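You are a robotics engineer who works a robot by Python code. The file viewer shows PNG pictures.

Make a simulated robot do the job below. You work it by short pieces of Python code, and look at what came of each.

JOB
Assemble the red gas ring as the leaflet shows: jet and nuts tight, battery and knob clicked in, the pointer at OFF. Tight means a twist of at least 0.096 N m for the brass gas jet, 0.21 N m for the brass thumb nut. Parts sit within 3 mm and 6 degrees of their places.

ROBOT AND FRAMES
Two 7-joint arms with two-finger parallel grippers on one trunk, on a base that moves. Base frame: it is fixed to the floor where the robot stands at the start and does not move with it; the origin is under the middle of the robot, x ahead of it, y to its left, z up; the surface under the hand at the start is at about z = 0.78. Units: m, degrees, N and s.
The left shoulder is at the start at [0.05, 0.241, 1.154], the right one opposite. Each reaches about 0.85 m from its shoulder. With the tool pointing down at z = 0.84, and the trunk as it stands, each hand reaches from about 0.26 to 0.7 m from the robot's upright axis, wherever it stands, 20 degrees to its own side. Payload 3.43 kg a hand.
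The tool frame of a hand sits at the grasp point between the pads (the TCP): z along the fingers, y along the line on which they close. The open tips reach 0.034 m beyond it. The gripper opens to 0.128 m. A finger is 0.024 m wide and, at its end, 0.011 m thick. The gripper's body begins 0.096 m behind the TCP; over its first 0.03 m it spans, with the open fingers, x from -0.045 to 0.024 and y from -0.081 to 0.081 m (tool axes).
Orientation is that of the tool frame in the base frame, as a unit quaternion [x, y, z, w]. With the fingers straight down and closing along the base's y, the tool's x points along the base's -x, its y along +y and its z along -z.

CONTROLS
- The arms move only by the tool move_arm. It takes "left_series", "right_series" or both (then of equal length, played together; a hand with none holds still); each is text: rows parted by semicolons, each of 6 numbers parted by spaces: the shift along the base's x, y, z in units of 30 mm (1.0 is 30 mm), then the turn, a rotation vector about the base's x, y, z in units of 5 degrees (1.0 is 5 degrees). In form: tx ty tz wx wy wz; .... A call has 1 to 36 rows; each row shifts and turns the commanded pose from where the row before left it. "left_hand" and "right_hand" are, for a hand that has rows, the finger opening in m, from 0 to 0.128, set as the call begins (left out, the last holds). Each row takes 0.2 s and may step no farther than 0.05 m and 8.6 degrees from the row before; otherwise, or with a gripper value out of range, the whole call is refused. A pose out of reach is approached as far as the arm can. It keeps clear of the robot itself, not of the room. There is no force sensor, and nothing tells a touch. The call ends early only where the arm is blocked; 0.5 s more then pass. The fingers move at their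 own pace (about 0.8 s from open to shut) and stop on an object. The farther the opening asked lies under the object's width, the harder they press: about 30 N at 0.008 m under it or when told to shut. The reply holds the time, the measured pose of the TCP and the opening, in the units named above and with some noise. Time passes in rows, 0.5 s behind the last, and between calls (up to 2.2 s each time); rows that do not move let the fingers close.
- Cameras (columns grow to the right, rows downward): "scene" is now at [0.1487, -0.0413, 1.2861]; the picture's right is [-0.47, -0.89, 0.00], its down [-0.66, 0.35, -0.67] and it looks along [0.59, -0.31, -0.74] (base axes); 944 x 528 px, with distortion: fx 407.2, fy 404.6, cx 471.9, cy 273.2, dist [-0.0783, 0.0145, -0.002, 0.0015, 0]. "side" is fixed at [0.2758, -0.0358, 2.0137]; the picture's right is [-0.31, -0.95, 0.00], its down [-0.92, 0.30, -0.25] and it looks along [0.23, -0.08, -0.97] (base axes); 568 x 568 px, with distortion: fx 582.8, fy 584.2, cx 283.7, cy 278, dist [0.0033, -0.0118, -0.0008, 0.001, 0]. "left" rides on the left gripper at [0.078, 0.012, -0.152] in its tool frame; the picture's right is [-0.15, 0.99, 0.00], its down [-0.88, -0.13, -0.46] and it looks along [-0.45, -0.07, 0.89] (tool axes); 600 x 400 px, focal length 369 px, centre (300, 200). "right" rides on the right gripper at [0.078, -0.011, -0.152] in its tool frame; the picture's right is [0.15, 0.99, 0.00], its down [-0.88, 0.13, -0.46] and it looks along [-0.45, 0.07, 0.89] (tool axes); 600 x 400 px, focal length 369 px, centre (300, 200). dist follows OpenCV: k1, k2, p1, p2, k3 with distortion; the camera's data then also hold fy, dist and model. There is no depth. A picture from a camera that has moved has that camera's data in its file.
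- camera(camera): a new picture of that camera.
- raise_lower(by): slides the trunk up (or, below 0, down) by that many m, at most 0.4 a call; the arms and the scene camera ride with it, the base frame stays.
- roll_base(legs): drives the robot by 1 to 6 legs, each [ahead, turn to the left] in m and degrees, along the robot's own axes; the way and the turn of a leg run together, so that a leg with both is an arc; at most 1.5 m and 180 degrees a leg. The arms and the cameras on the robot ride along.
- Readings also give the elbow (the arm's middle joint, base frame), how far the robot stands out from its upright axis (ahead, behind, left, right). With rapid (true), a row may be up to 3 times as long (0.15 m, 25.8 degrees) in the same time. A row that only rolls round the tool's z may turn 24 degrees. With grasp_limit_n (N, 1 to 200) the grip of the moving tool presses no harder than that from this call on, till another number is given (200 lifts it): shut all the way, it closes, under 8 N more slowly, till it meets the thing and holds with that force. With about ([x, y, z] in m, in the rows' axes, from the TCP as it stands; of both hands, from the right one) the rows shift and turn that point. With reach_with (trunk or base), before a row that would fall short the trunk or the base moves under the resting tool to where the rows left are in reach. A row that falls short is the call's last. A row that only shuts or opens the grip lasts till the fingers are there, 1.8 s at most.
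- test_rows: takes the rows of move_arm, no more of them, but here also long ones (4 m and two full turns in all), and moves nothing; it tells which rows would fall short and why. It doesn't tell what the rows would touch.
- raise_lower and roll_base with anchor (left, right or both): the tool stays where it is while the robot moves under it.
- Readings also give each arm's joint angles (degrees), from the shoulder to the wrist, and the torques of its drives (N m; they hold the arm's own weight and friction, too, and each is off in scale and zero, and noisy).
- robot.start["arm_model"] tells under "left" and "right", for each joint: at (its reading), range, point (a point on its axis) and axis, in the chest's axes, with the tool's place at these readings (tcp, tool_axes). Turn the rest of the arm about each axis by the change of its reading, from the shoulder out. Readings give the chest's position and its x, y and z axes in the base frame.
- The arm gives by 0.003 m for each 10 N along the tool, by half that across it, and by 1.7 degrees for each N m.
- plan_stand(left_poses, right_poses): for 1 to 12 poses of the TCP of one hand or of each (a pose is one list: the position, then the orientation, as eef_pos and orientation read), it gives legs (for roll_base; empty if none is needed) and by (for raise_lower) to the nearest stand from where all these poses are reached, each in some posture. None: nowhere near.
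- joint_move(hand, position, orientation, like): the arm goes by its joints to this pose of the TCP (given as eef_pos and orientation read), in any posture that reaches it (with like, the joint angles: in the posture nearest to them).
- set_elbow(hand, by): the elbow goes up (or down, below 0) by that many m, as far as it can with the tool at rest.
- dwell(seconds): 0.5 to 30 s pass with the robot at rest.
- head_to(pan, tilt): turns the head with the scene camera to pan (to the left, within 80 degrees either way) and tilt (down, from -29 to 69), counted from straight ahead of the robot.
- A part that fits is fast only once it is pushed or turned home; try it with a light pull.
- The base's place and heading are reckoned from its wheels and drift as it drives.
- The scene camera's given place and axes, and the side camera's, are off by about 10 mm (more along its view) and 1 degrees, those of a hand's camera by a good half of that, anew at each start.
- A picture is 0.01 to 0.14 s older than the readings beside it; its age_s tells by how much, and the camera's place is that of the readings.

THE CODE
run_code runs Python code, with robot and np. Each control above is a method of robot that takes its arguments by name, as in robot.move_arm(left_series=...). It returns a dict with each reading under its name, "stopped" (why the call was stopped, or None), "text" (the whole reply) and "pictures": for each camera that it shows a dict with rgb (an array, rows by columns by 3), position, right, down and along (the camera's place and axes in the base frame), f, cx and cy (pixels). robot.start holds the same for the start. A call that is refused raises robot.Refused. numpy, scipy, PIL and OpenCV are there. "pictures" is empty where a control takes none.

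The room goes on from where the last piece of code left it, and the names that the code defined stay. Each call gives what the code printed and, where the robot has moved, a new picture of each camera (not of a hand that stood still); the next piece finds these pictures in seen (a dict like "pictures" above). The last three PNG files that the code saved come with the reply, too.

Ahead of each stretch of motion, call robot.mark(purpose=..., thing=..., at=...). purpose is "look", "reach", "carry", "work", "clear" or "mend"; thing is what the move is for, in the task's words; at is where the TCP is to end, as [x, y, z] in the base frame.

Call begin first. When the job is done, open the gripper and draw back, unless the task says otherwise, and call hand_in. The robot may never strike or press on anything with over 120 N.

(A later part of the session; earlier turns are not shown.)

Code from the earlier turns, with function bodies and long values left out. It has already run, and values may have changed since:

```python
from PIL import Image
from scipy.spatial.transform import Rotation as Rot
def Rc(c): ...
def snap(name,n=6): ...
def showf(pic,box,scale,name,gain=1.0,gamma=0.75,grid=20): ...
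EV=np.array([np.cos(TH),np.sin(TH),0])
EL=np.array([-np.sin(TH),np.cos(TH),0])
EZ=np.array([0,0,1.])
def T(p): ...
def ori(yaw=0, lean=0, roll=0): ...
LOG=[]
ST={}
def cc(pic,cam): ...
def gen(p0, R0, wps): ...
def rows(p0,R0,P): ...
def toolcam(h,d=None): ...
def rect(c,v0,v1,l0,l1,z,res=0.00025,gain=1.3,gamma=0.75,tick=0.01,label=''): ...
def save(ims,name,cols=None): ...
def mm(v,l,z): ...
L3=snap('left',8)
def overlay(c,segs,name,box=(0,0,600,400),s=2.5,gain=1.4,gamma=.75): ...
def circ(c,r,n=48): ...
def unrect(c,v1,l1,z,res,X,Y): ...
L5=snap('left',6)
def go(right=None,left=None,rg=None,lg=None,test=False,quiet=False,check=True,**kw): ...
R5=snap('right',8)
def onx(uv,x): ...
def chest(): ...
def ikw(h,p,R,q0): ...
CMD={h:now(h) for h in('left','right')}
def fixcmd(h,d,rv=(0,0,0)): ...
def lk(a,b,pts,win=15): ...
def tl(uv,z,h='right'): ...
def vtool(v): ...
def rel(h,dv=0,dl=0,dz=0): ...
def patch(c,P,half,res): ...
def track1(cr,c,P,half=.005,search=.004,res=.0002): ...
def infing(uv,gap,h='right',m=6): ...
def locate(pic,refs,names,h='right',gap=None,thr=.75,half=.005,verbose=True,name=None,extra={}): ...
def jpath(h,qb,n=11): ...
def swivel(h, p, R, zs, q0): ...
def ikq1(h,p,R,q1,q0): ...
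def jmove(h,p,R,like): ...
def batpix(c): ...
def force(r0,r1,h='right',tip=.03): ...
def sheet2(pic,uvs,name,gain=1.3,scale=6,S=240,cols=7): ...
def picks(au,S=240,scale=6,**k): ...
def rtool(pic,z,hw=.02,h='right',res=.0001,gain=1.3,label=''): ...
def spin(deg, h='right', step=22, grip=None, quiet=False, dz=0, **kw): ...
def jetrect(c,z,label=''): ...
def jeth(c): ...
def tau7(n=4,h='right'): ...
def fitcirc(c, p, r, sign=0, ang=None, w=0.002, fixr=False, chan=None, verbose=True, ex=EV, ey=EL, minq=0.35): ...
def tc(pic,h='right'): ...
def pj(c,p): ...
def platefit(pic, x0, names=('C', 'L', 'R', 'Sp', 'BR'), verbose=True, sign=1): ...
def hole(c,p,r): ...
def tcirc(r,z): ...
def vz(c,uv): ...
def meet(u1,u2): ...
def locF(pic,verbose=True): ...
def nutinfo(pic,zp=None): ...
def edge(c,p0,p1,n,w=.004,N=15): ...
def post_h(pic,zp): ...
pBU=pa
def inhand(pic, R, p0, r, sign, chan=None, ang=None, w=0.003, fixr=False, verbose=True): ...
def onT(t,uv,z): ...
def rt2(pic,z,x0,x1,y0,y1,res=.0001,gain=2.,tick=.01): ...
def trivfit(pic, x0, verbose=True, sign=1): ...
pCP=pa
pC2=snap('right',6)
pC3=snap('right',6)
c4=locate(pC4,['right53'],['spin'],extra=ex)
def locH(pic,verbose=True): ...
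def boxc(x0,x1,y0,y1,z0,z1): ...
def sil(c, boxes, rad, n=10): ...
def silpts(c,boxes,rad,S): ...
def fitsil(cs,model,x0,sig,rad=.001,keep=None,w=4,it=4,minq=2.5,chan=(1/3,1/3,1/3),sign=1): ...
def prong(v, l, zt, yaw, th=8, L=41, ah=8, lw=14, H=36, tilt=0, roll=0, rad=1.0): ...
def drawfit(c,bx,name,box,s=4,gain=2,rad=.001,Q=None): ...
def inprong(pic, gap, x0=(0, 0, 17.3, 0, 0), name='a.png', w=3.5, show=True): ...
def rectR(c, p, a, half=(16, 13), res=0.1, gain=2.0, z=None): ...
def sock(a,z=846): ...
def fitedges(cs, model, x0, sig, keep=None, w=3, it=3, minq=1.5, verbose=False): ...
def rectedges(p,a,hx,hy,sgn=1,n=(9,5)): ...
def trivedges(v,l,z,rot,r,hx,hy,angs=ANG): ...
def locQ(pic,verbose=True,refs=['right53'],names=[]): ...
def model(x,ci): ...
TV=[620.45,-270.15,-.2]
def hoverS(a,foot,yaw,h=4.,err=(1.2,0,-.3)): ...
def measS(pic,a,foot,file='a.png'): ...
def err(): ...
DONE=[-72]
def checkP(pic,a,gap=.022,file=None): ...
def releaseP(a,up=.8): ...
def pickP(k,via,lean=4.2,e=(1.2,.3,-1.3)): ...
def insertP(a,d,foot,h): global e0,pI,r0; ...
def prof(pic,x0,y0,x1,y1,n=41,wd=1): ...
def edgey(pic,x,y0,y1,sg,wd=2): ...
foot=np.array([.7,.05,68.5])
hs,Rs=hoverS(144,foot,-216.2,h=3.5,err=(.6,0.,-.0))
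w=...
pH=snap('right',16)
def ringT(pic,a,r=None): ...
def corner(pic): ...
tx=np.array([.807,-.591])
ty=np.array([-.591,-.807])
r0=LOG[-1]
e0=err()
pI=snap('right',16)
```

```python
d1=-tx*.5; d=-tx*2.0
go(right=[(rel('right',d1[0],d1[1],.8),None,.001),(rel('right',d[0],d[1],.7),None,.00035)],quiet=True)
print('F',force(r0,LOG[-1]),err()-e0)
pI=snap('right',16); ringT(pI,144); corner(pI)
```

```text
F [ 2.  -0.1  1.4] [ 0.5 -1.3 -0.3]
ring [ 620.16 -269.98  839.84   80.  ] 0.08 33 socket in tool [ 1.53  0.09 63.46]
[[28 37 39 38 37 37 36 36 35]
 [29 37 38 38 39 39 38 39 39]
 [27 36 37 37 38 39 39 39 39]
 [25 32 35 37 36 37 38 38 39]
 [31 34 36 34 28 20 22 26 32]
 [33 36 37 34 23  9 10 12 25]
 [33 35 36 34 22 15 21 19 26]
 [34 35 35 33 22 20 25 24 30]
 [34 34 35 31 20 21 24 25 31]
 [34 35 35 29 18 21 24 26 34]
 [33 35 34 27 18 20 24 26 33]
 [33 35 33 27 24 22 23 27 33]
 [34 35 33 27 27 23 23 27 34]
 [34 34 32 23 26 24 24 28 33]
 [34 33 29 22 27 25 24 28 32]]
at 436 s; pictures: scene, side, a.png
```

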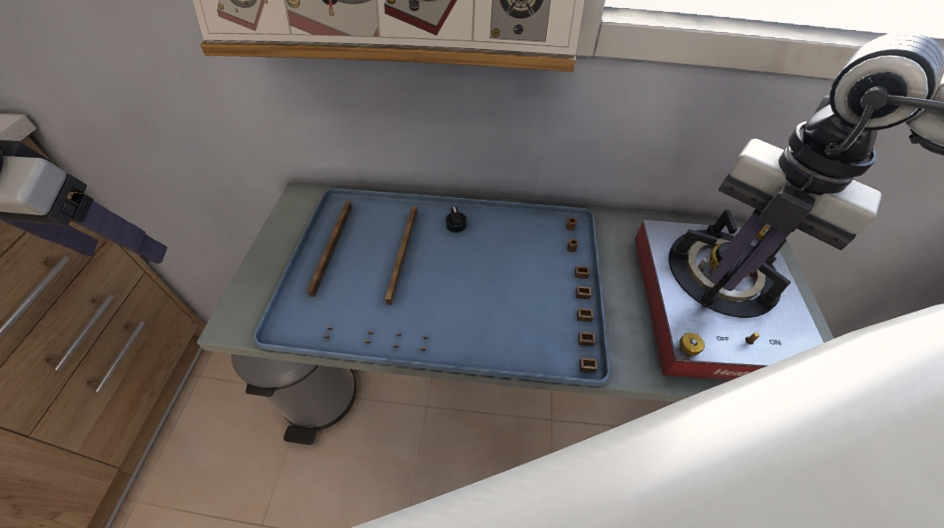

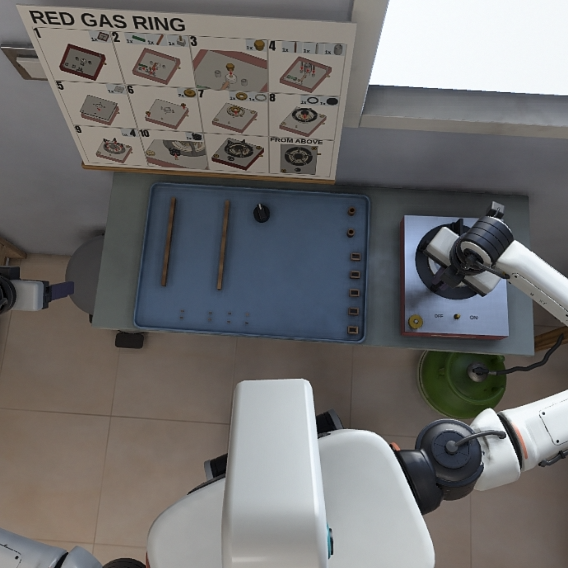

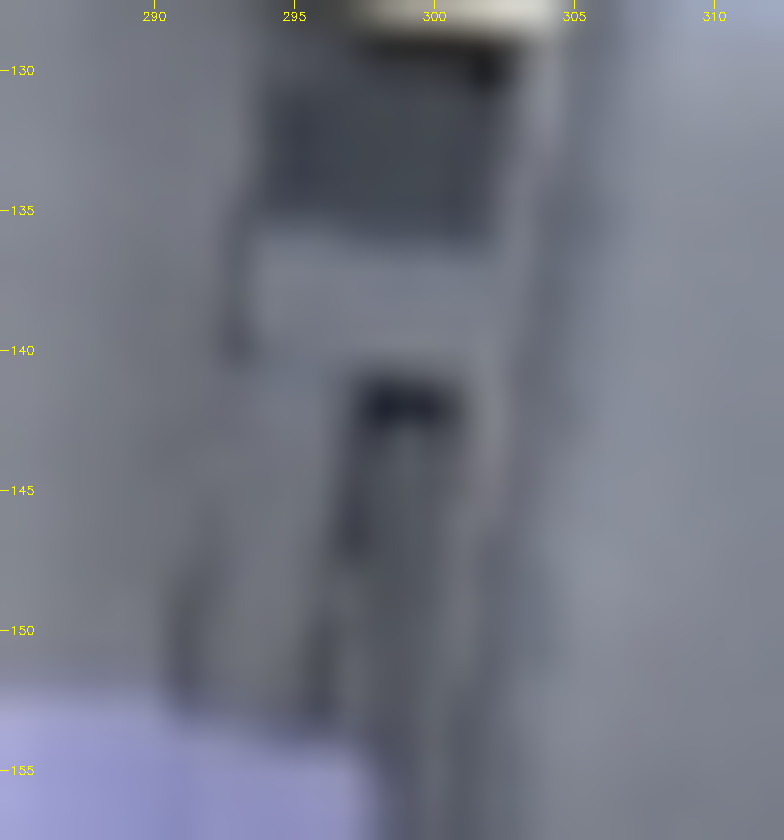

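```python
d=tx*2.3+ty*.3
go(right=[(rel('right',d[0]*.5,d[1]*.5,-3),None,.0015),(rel('right',d[0],d[1],-12.4),ori(-216.2,.4),.0025)])
print('F',force(r0,LOG[-1]),err()-e0)
pI=snap('right',12); ringT(pI,144); corner(pI)
```

```text
right TCP [ 563.2 -229.   902.8] ypr [143.8   0.6  -0.4] err [ 0.3 -1.  -0.5] [ 0.48 -0.04 -0.03] read-cam [-0.7  0.1  1.4] gap 0.0074 
   q [67.4, 96.3, -73.1, 121.0, -90.1, 83.6, 85.9] tau [5.43, 4.45, 6.53, 0.36, 0.0, -0.05, 0.04] t 437.8
F [ 0.8  1.  -0.3] [ 0.1 -0.7 -0.4]
ring [ 620.22 -269.85  838.68   80.  ] 0.12 34 socket in tool [ 0.72 -0.15 52.13]
[[23 17 18 18 18 15 13 13 14]
 [21 14 14 14 16 16 16 16 16]
 [21 14 14 14 16 17 17 16 19]
 [20 14 14 15 16 17 16 16 21]
 [20 15 15 16 16 17 16 15 23]
 [21 17 17 17 17 17 16 15 23]
 [26 23 22 22 20 20 20 19 25]
 [32 34 32 30 28 27 28 27 29]
 [33 36 35 32 30 27 26 29 34]
 [33 36 34 31 30 26 25 28 34]
 [29 32 32 29 29 26 24 28 32]
 [20 22 23 23 24 24 23 26 32]
 [28 29 27 22 19 17 16 21 31]
 [31 32 30 22 18 15 13 19 29]
 [31 30 28 21 19 17 15 21 28]]
at 438 s; pictures: scene, right, side, a.png
```

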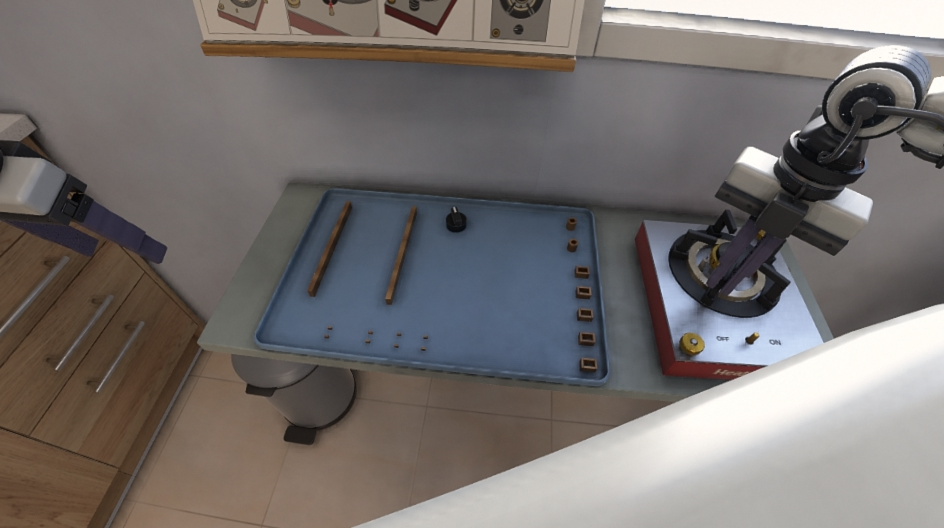

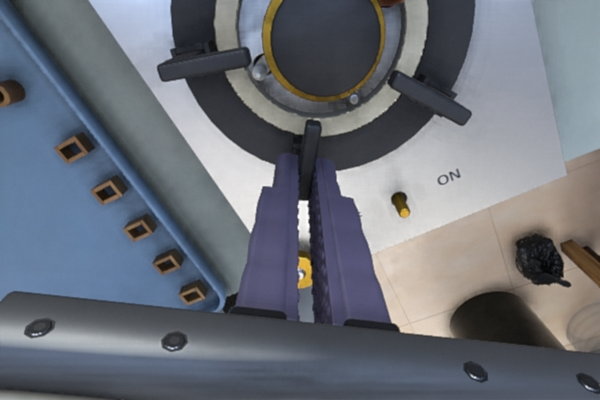

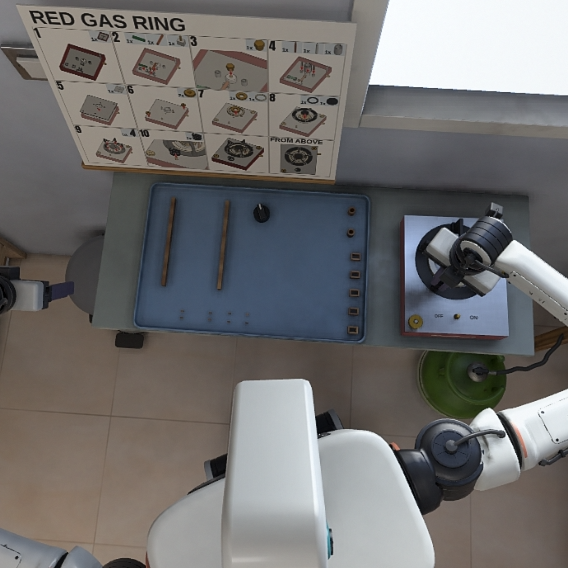

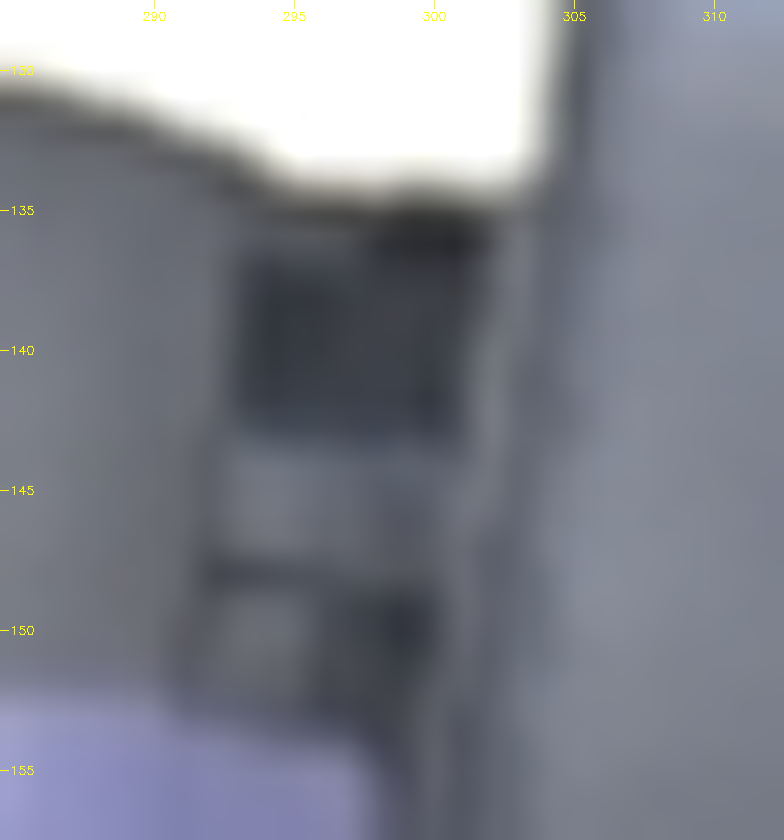

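```python
go(right=[(rel('right',0,0,-1.3),None,.001)],quiet=True); print('F',force(r0,LOG[-1]),err()-e0)
DONE.append(144)
robot.mark(purpose='clear',thing='prong',at=rel('right',0,0,34).tolist())
go(right=[('wait',3),(rel('right',0,0,34),None,.012)],rg=.022,quiet=True)
pR5=snap('right',10); showf(pR5,(130,0,500,230),4,'a.png',1.8); ringT(pR5,144)
pS=snap('scene',10); showf(pS,(630,180,840,390),6,'b.png',1.2)
```

```text
F [-0.2  0.5  6.1] [ 0.  -0.6  0.9]
ring [ 620.29 -268.62  840.46   80.  ] 0.12 35 socket in tool [ 0.84  0.59 84.31]
at 440 s; pictures: scene, right, side, a.png, b.png
```

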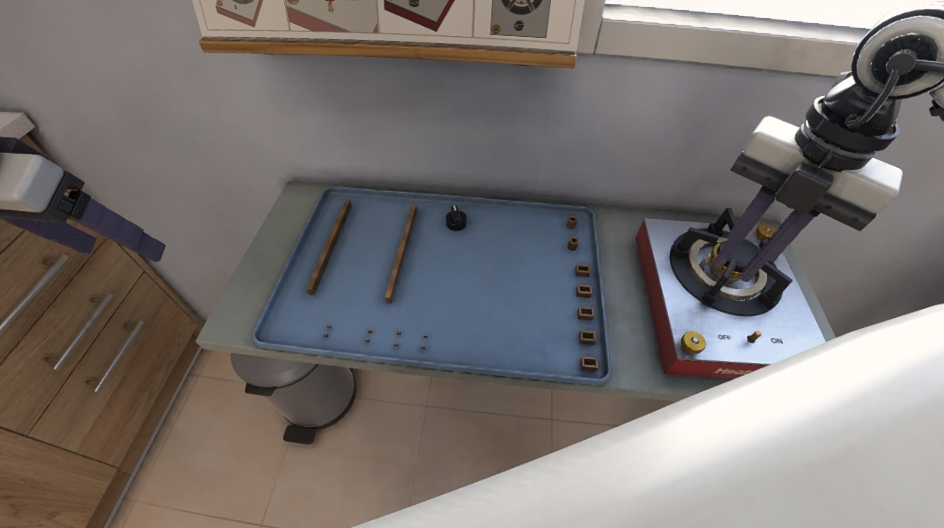

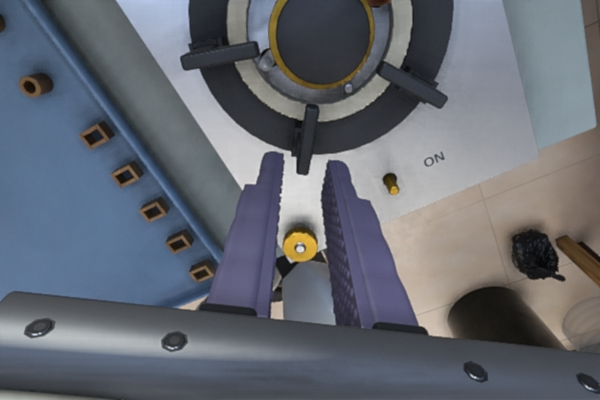

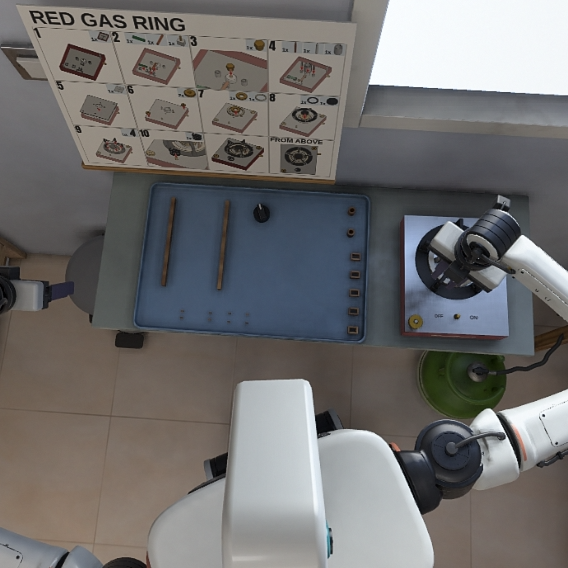

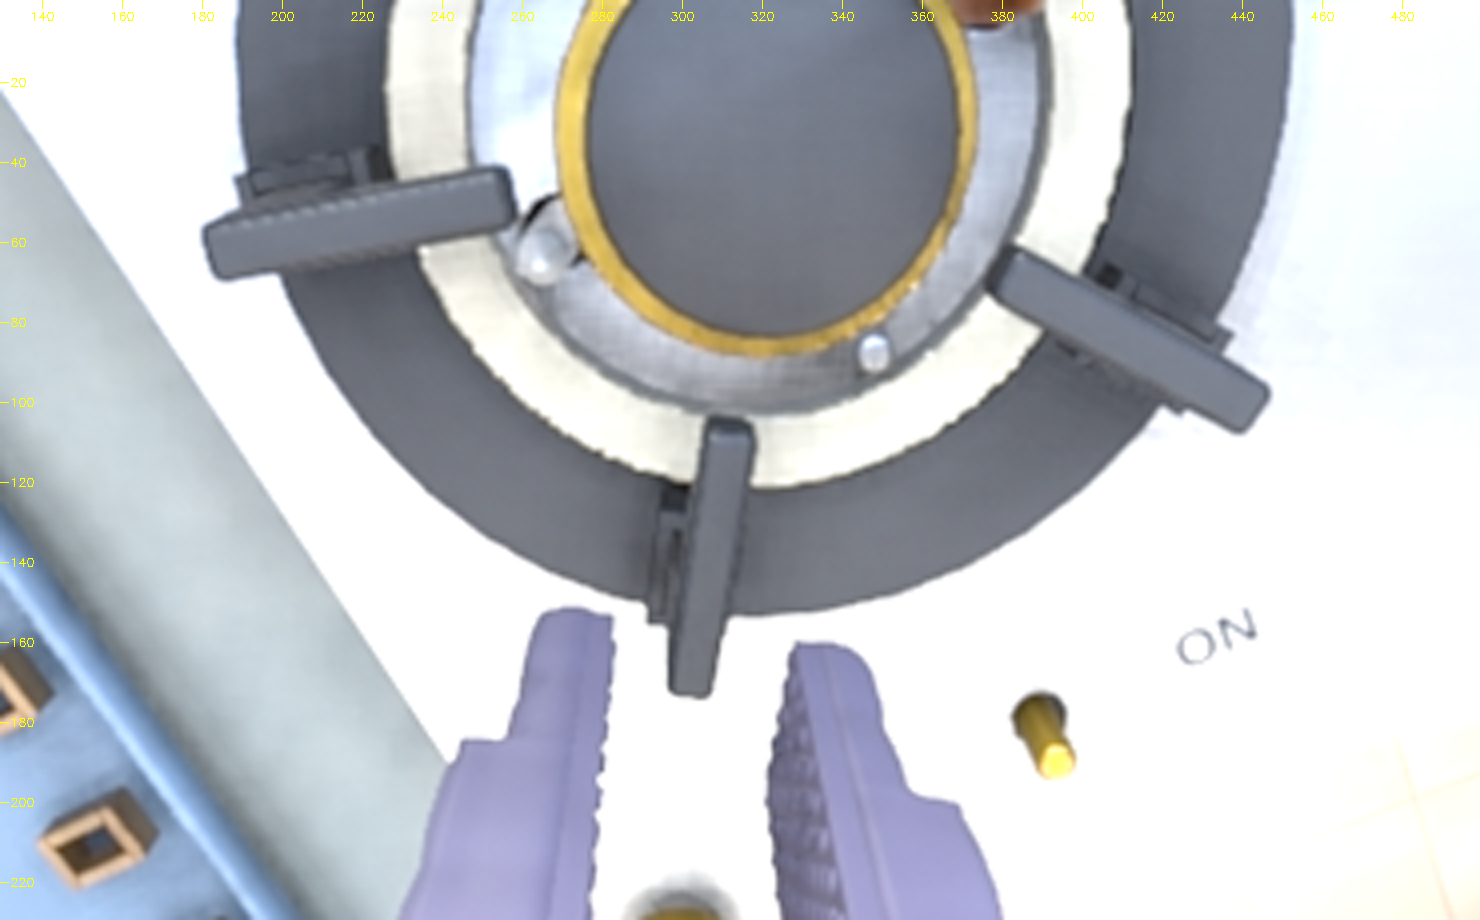

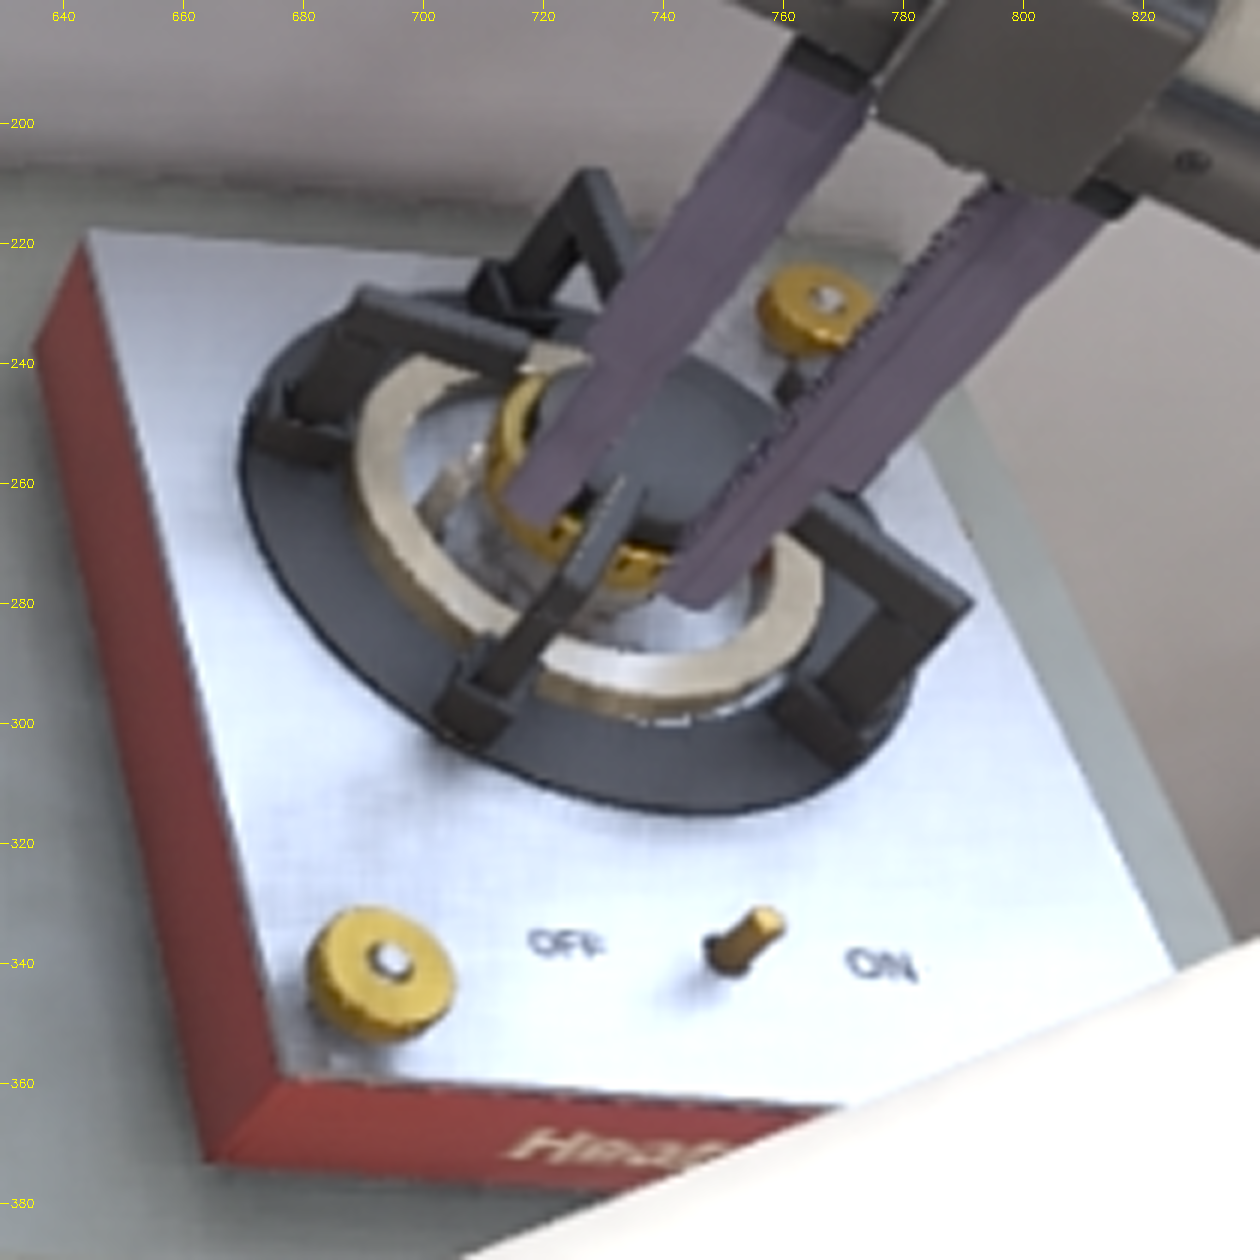

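```python
c=cc(pR5,'right'); X=[620.29-.0,-268.62,840.46-3.6]
for a in(72,144,-144):
    b=np.radians(a); er=np.array([np.cos(b),np.sin(b)]); et=np.array([-er[1],er[0]]); S=np.array(X[:2])+70*er
    def mdl(y,ci):
        q=S-er*50*np.sin(np.radians(y[0]))+et*y[1]; return prong(q[0],q[1],X[2]+12+39.3+y[3],a+180+y[2],7.54,40.5,11.2,14,H=20,tilt=y[0])[:1]
    for t0 in(0,4):
        y,res,d=fitsil([c],mdl,[t0,0,0,0],[4,1,1,.7],keep=lambda ci,u,P: not infing(u,.022,'right'),w=2.5,it=3,minq=6); print(a,np.round(y,2),round(res,2),len(d[0][0]))
save([rect(c4,.475,.535,-.32,-.215,.8325,.00012,1.2),rect(c,.475,.535,-.32,-.215,.8325,.00012,1.0)],'a.png',1)
pD=snap('side',10); showf(pD,(140,125,335,180),8,'b.png',1.5)
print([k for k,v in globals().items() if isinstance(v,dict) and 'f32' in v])
```

```text
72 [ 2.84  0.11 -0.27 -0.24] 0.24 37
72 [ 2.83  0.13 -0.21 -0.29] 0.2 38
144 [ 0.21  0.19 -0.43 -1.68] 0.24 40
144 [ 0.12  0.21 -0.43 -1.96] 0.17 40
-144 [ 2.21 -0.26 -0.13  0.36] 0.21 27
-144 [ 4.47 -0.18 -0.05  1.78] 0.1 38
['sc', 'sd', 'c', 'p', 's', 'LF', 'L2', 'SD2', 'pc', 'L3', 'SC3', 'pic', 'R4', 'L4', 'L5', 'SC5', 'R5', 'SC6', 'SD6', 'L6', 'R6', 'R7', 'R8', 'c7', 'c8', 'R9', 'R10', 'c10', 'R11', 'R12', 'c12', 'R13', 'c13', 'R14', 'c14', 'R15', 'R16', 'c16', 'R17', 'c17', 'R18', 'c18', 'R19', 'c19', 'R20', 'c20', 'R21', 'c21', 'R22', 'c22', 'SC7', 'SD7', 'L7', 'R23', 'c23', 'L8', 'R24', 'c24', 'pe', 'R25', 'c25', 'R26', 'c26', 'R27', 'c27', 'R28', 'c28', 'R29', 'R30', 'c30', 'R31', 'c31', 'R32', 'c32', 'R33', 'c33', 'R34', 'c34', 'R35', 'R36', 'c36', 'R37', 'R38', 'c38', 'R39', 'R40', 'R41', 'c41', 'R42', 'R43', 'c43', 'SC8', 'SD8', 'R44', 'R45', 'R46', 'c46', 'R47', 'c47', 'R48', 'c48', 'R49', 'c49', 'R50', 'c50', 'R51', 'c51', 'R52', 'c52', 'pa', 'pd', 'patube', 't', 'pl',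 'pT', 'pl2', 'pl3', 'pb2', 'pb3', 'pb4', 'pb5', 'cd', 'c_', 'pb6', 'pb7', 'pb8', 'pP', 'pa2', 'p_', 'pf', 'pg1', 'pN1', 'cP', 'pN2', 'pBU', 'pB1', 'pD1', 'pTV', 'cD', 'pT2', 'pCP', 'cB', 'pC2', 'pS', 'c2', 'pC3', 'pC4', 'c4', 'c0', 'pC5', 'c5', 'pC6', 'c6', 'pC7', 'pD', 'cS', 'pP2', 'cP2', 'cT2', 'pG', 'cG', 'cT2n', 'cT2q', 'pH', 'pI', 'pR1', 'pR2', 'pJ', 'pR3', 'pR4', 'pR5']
at 440 s; pictures: a.png, b.png
```

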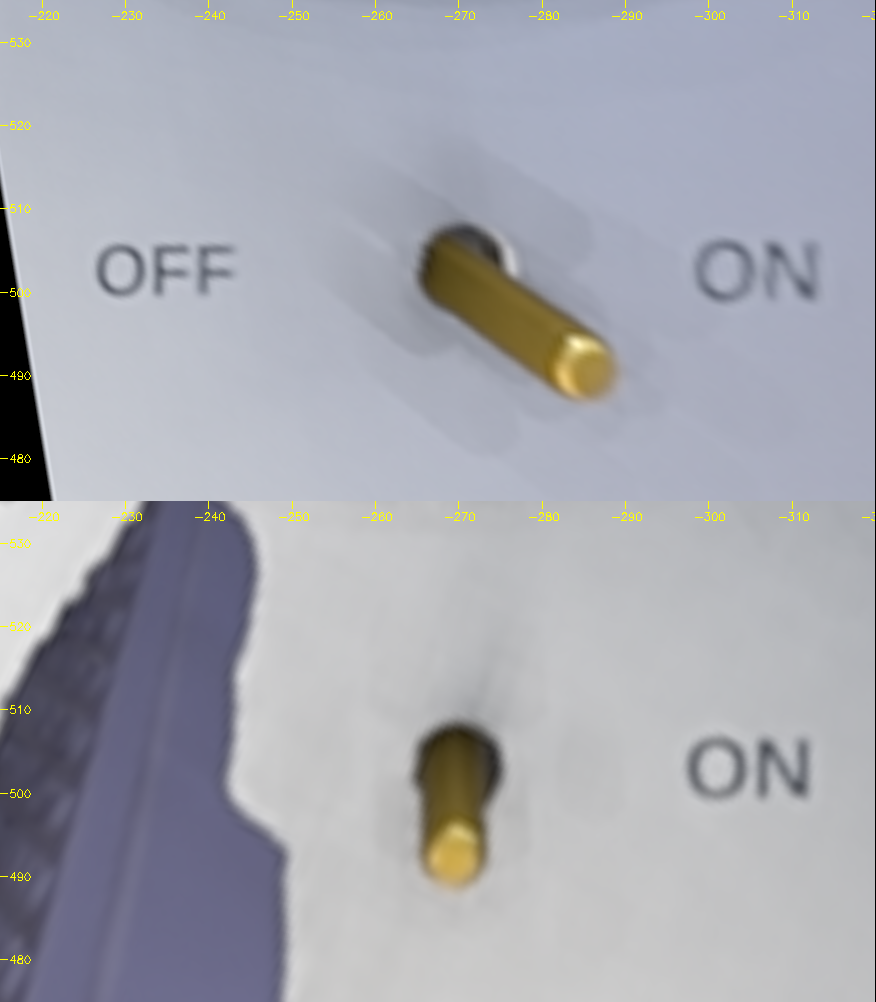

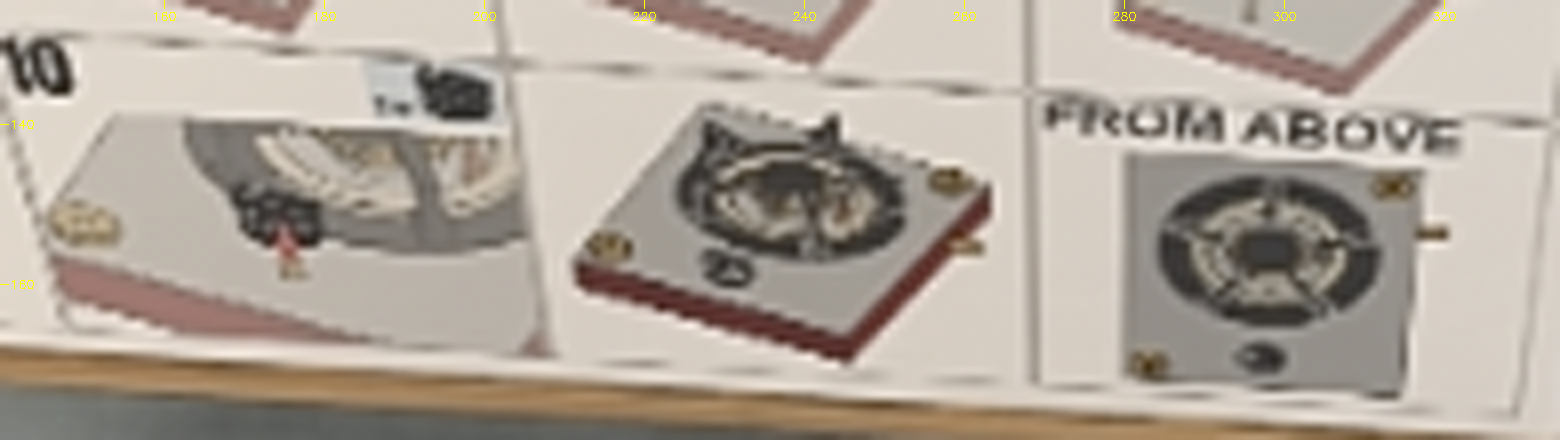

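```python
ST_=dict(ST)
cK2=locH(pC2,False); cK3=locH(pC3,False); cKP=locH(pCP,False)
def knobm(x,ci):
    v,l,zb,zt,r,yaw,bw,b0,b1,bz=x; rad=.8
    a=np.radians(np.arange(0,360,15)); cyl=np.array([mm(v+(r-rad)*np.cos(t)*1.004,l+(r-rad)*np.sin(t)*1.004,z) for t in a for z in(zb+rad,zt-rad)])
    Rm=Rot.from_euler('Z',yaw,degrees=True).as_matrix(); bar=np.array([mm(*q) for q in boxc(b0+rad,b1-rad,-bw/2+rad,bw/2-rad,zt-2,bz-rad)@Rm.T+[v,l,0]])
    return [cyl,bar]
for nm,c in(('C2',cK2),('C3',cK3),('CP',cKP)): print(nm,np.round(T(c['position'])*1000),np.round(pj(c,mm(719,141,800))))
x0=[719,140,784.5,800,17.5,18,11,-17,17,813]
x,res,d=fitsil([cK2,cK3,cKP],knobm,x0,[3,3,1,4,1,4,2,3,3,5],rad=.0008,w=6,it=6,minq=2)
print(np.round(x,2),res); xK=x.copy()
ims=[]
for i,c in enumerate((cK2,cK3,cKP)):
    u=pj(c,mm(719,141,800)).astype(int); drawfit(c,knobm(x,0),'a.png',(u[0]-55,u[1]-55,u[0]+55,u[1]+55),5,rad=.0008,Q=d[i][1]); ims.append(np.array(Image.open('a.png')))
save(ims,'a.png')
```

```text
C2 [584.  57. 957.] [432. 150.]
C3 [600.  55. 930.] [457. 165.]
CP [584.  57. 957.] [432. 150.]
[726.82 143.52 777.08 793.25  18.42  18.05  11.3  -16.99  17.9  804.68] 0.1908432354837158
at 440 s; pictures: a.png
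```

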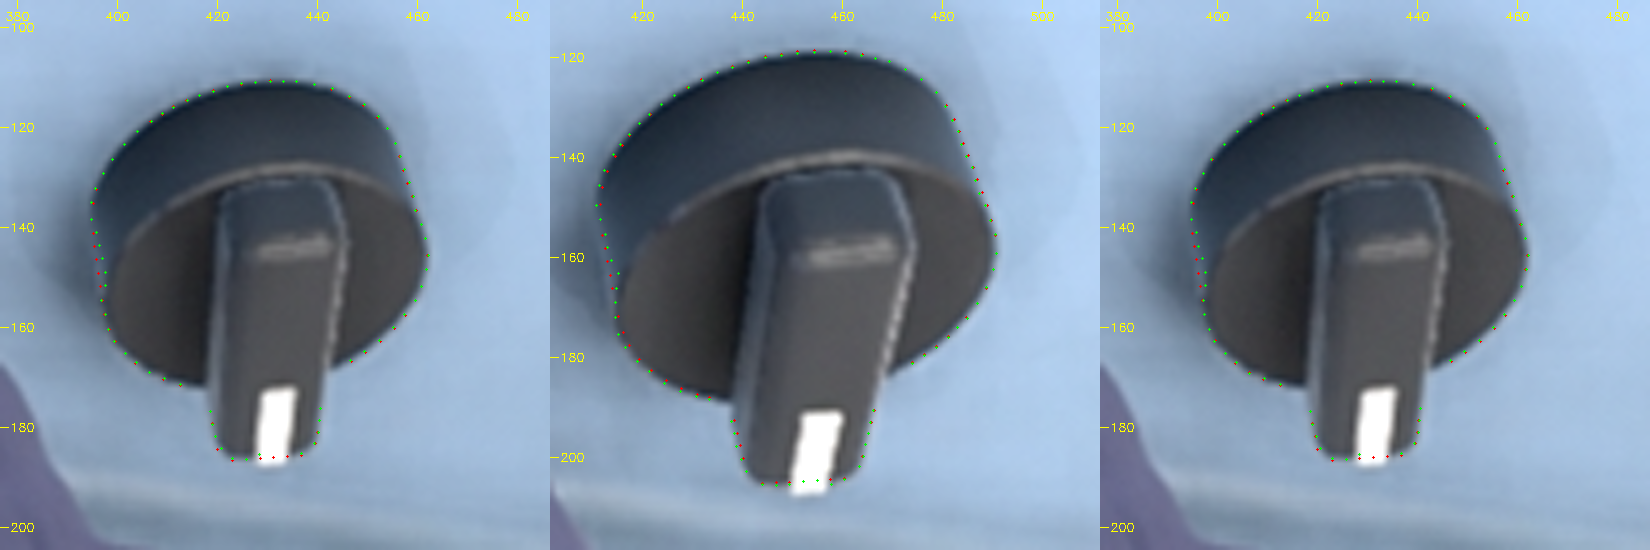

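```python
for k in ['pBU','pTV','pD1','pN1','pN2','pP','pl','pl2','pT','pa','pa2','pf','pg1','pB1','patube','pP2','L3','L4','L5','L6','L7','L8','R4','R5','R6','R7']:
    c=globals()[k]
    try:
        if c['f32'].shape[0]!=400: continue
        u=pj(c,mm(721,141,800)); dep=(mm(721,141,800)-c['position'])@c['along']
        if 20<u[0]<580 and 20<u[1]<290 and dep>0: print(k,np.round(u),np.round(T(c['position'])*1000),round(dep,3))
    except Exception as e: print(k,e)
for zb in(782.5,784.5):
    x,res,d=fitsil([cK2,cK3],knobm,np.r_[721,140.5,zb,799,17.8,18,11,-17,17,810],[3,3,.01,4,1,4,2,3,3,5],rad=.0008,w=4,it=5,minq=2); print(np.round(x,2),res)
```

```text
pBU [533. 196.] [555. -22. 959.] 0.238
pa [430. 146.] [588.  60. 959.] 0.208
pa2 [569. 224.] [569. -23. 928.] 0.208
L3 [199. 214.] [542. 234. 981.] 0.262
L4 [188. 249.] [549. 233. 944.] 0.23
L5 [199. 227.] [541. 232. 969.] 0.253
R4 [406. 286.] [ 496. -197. 1239.] 0.561
R5 [514. 223.] [ 458.  141. 1096.] 0.342
[722.34 140.48 782.5  798.41  17.66  20.51  11.36 -17.01  20.22 806.97] 0.2972661513129548
[720.66 139.32 784.5  800.24  17.39  21.99  11.36 -17.02  21.82 807.29] 0.31283063784670795
at 440 s; pictures: none, as the robot has not moved
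```

```python
cs=[cK2,cK3,cc(pBU,'right'),cc(L3,'left'),cc(L5,'left'),cc(R5,'right')]
def km(x,ci):
    o=mm(*x[10+2*(ci-2):12+2*(ci-2)],0) if ci>=2 else 0
    return [b+o for b in knobm(x[:10],0)]
x=np.r_[721.5,140.3,783.3,799,17.6,18,11.2,-17,17.5,811,[0]*8]
x,res,d=fitsil(cs,km,x,[3,3,1,4,1,4,2,1,1,5]+[1]*8,rad=.0008,w=5,it=6,minq=3); print(np.round(x,2),res); xK=x.copy()
ims=[]
for i,c in enumerate(cs):
    u=pj(c,mm(721,141,800)).astype(int); u=np.clip(u,50,[549,349]); drawfit(c,km(x,i),'a.png',(u[0]-50,u[1]-50,u[0]+50,u[1]+50),5,rad=.0008,Q=d[i][1]); ims.append(np.array(Image.open('a.png')))
save(ims,'a.png',3)
```

```text
[725.13 142.34 779.14 795.3   18.12  18.32  11.15 -17.    17.79 806.35   0.37   2.65   0.36  -3.79   0.51  -2.97  -0.29  -2.28] 0.20177016962605415
at 440 s; pictures: a.png
```

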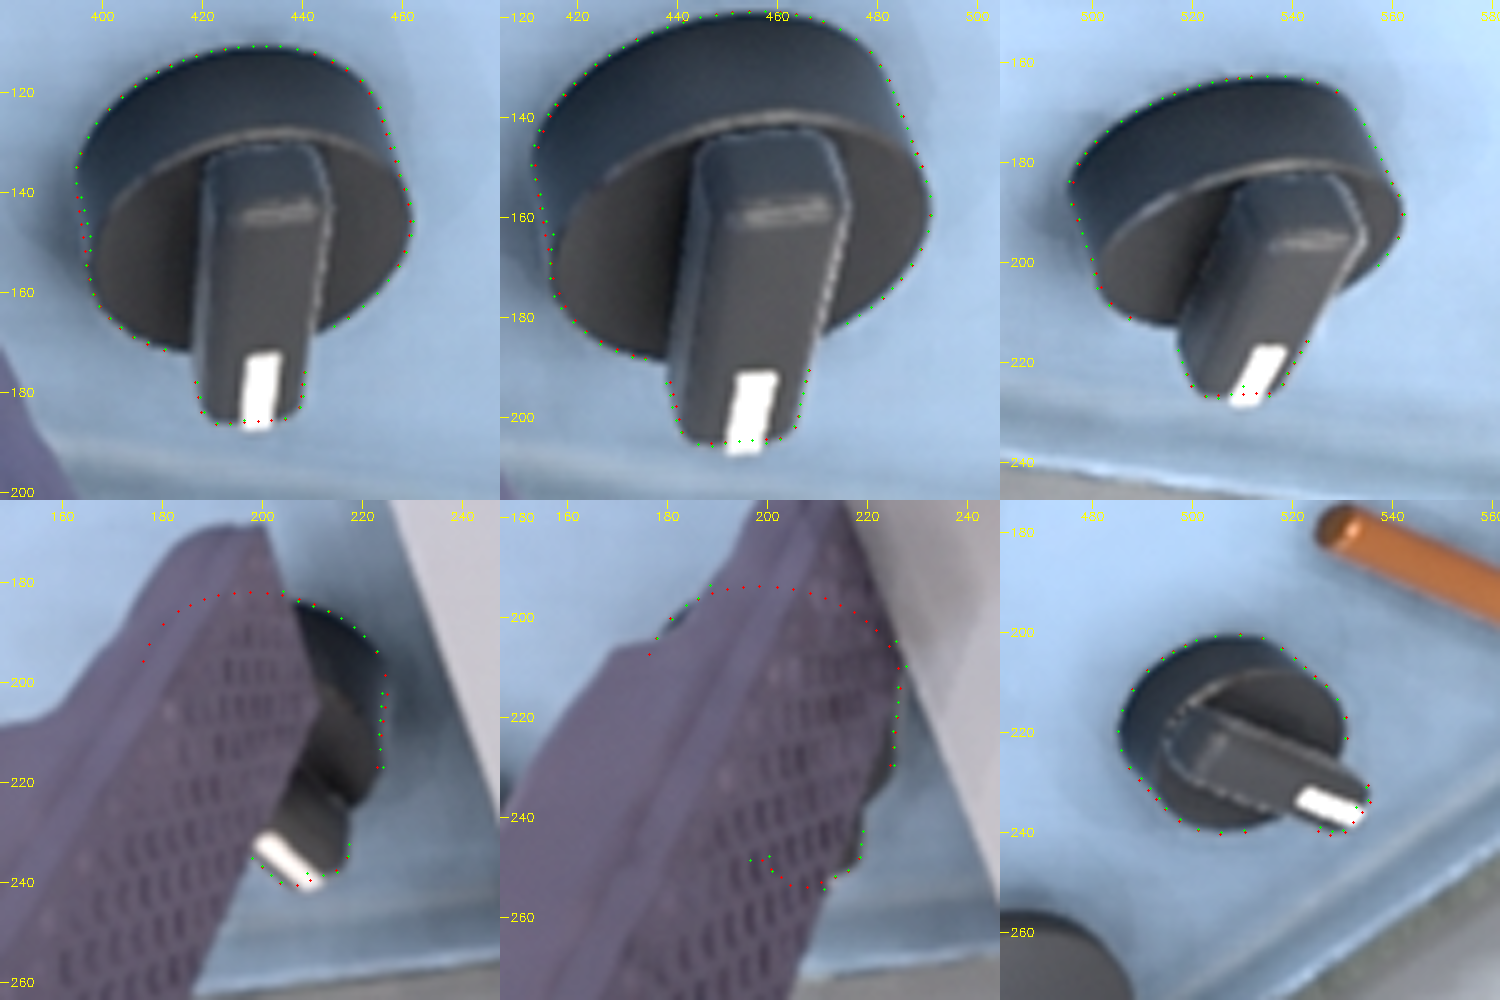

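```python
cS=cc(pS,'scene'); cD=cc(pD,'side')
led=[[mm(675,3,1084),mm(675,432,1084)],[mm(675,3,1084),mm(675,3,1104)],[mm(675,3,1084),mm(800,3,1084)],[mm(675,432,1084),mm(675,432,1104)]]
overlay(cS,[np.linspace(a,b,20) for a,b in led],'a.png',(180,0,620,110),4,1.0)
overlay(cD,[np.linspace(a,b,20) for a,b in led],'b.png',(60,140,360,200),6,1.2)
RK=ori(-161.7,-27); KC=np.array([721.5,140.])
def kgrasp(v,l,zt,R):
    # lowest fingertip corner 5 mm behind the axis, 1.2 mm over the base's top
    fw=R[:,0]*[1,1,0]; fw/=np.linalg.norm(fw)
    return mm(v,l,zt+1.2)-fw*.005-R@np.array([-.0085,0,.0374])
gk=kgrasp(*KC,799.5,RK); print(T(gk)*1000)
for nm,q in(('cam top',(.1,0,-.195)),('cam low',(.1,0,-.14)),('flange',(.045,0,-.23)),('wrist',(.05,0,-.33)),('body',(.024,.081,-.1)),('body2',(.024,-.081,-.1))): print(nm,np.round(T(gk+RK@np.array(q))*1000))
hk=gk-RK[:,2]*.020
wk=[(mm(575,-120,935),ori(-196,-10),.045),(mm(600,40,905),ori(-172,-22),.045),(mm(645,115,856),RK,.035),(hk,RK,.025)]
go(right=wk+[(gk,RK,.01)],test=True)
RF=ori(-90,-27)
print(robot.test_rows(right_series=rows(*CMD['right'],gen(*CMD['right'],[(w[0],w[1],.15,25) for w in wk]+[(mm(620,80,880),RK,.15,25),(mm(510,-150,920),ori(-110,-27),.15,25),(mm(502,-280,875),RF,.15,25)])))['text'])
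```

```text
[707.8229 135.4767 837.8826]
cam top [ 708.  136. 1057.]
cam low [ 732.  143. 1008.]
flange [ 647.  115. 1063.]
wrist [ 608.  102. 1155.]
body [710.  51. 938.]
body2 [660. 205. 938.]
15 rows every row is in reach
every row is in reach
at 440 s; pictures: scene, side, a.png, b.png
```

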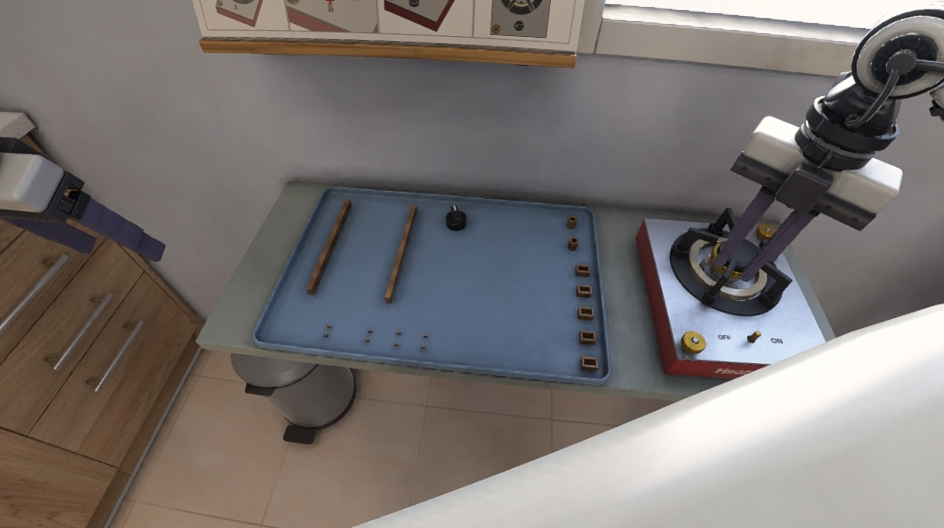

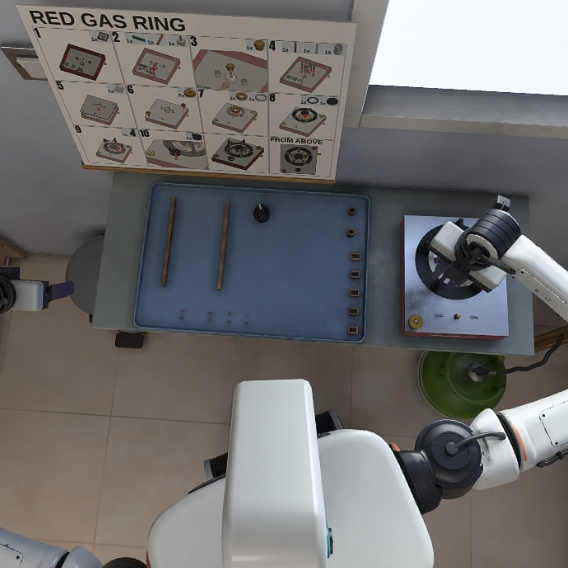

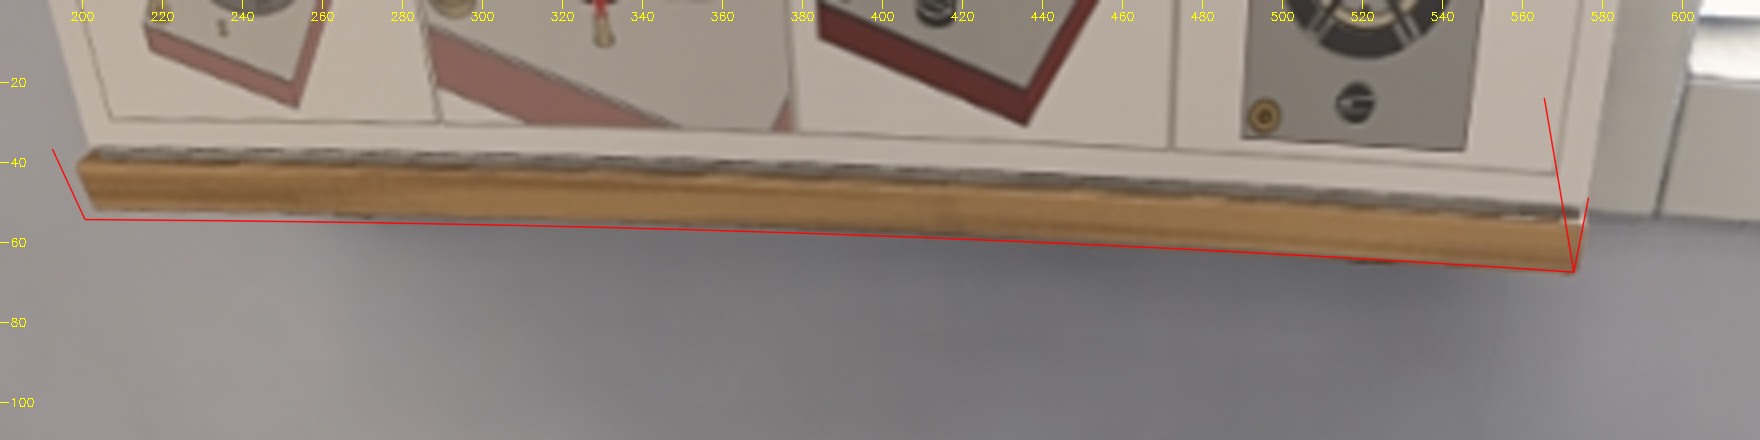

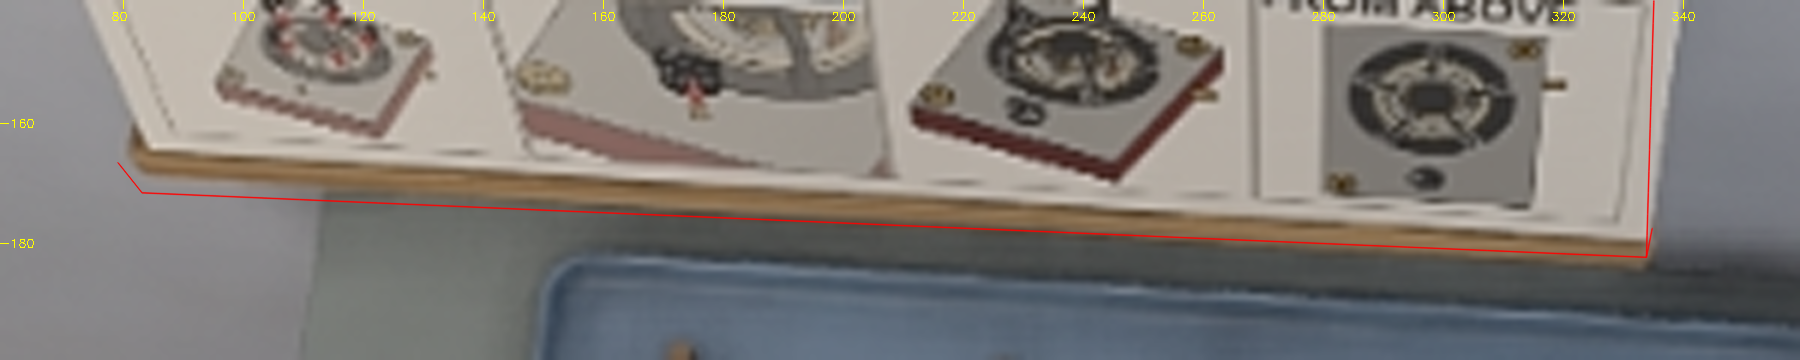

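```python
fwK=mm(np.cos(np.radians(18.3)),np.sin(np.radians(18.3)),0)
hk=gk-fwK*30+mm(0,0,8); print(T(hk)*1000)
robot.mark(purpose='reach',thing='knob',at=gk.tolist())
wk=[(mm(572,-130,938),ori(-198,-9),.045),(mm(598,35,905),ori(-172,-23),.045),(mm(645,113,858),RK,.035),(hk,RK,.018)]
go(right=wk)
pK=snap('right',10); showf(pK,(0,0,600,400),2,'a.png',1.8)
```

```text
[679.3401 126.0569 845.8826]
right TCP [680.4 124.8 846.2] ypr [-162.   -26.9   -0.1] err [ 1.1 -1.3  0.3] [ 0.06  0.17 -0.24] read-cam [-1.8  0.7  1.1] gap 0.0223 
   q [72.2, 35.7, -85.1, 96.3, -130.1, 76.2, 71.1] tau [14.25, 0.79, 6.89, 1.76, -0.6, -0.15, 0.14] t 443.4
at 443 s; pictures: scene, right, side, a.png
```

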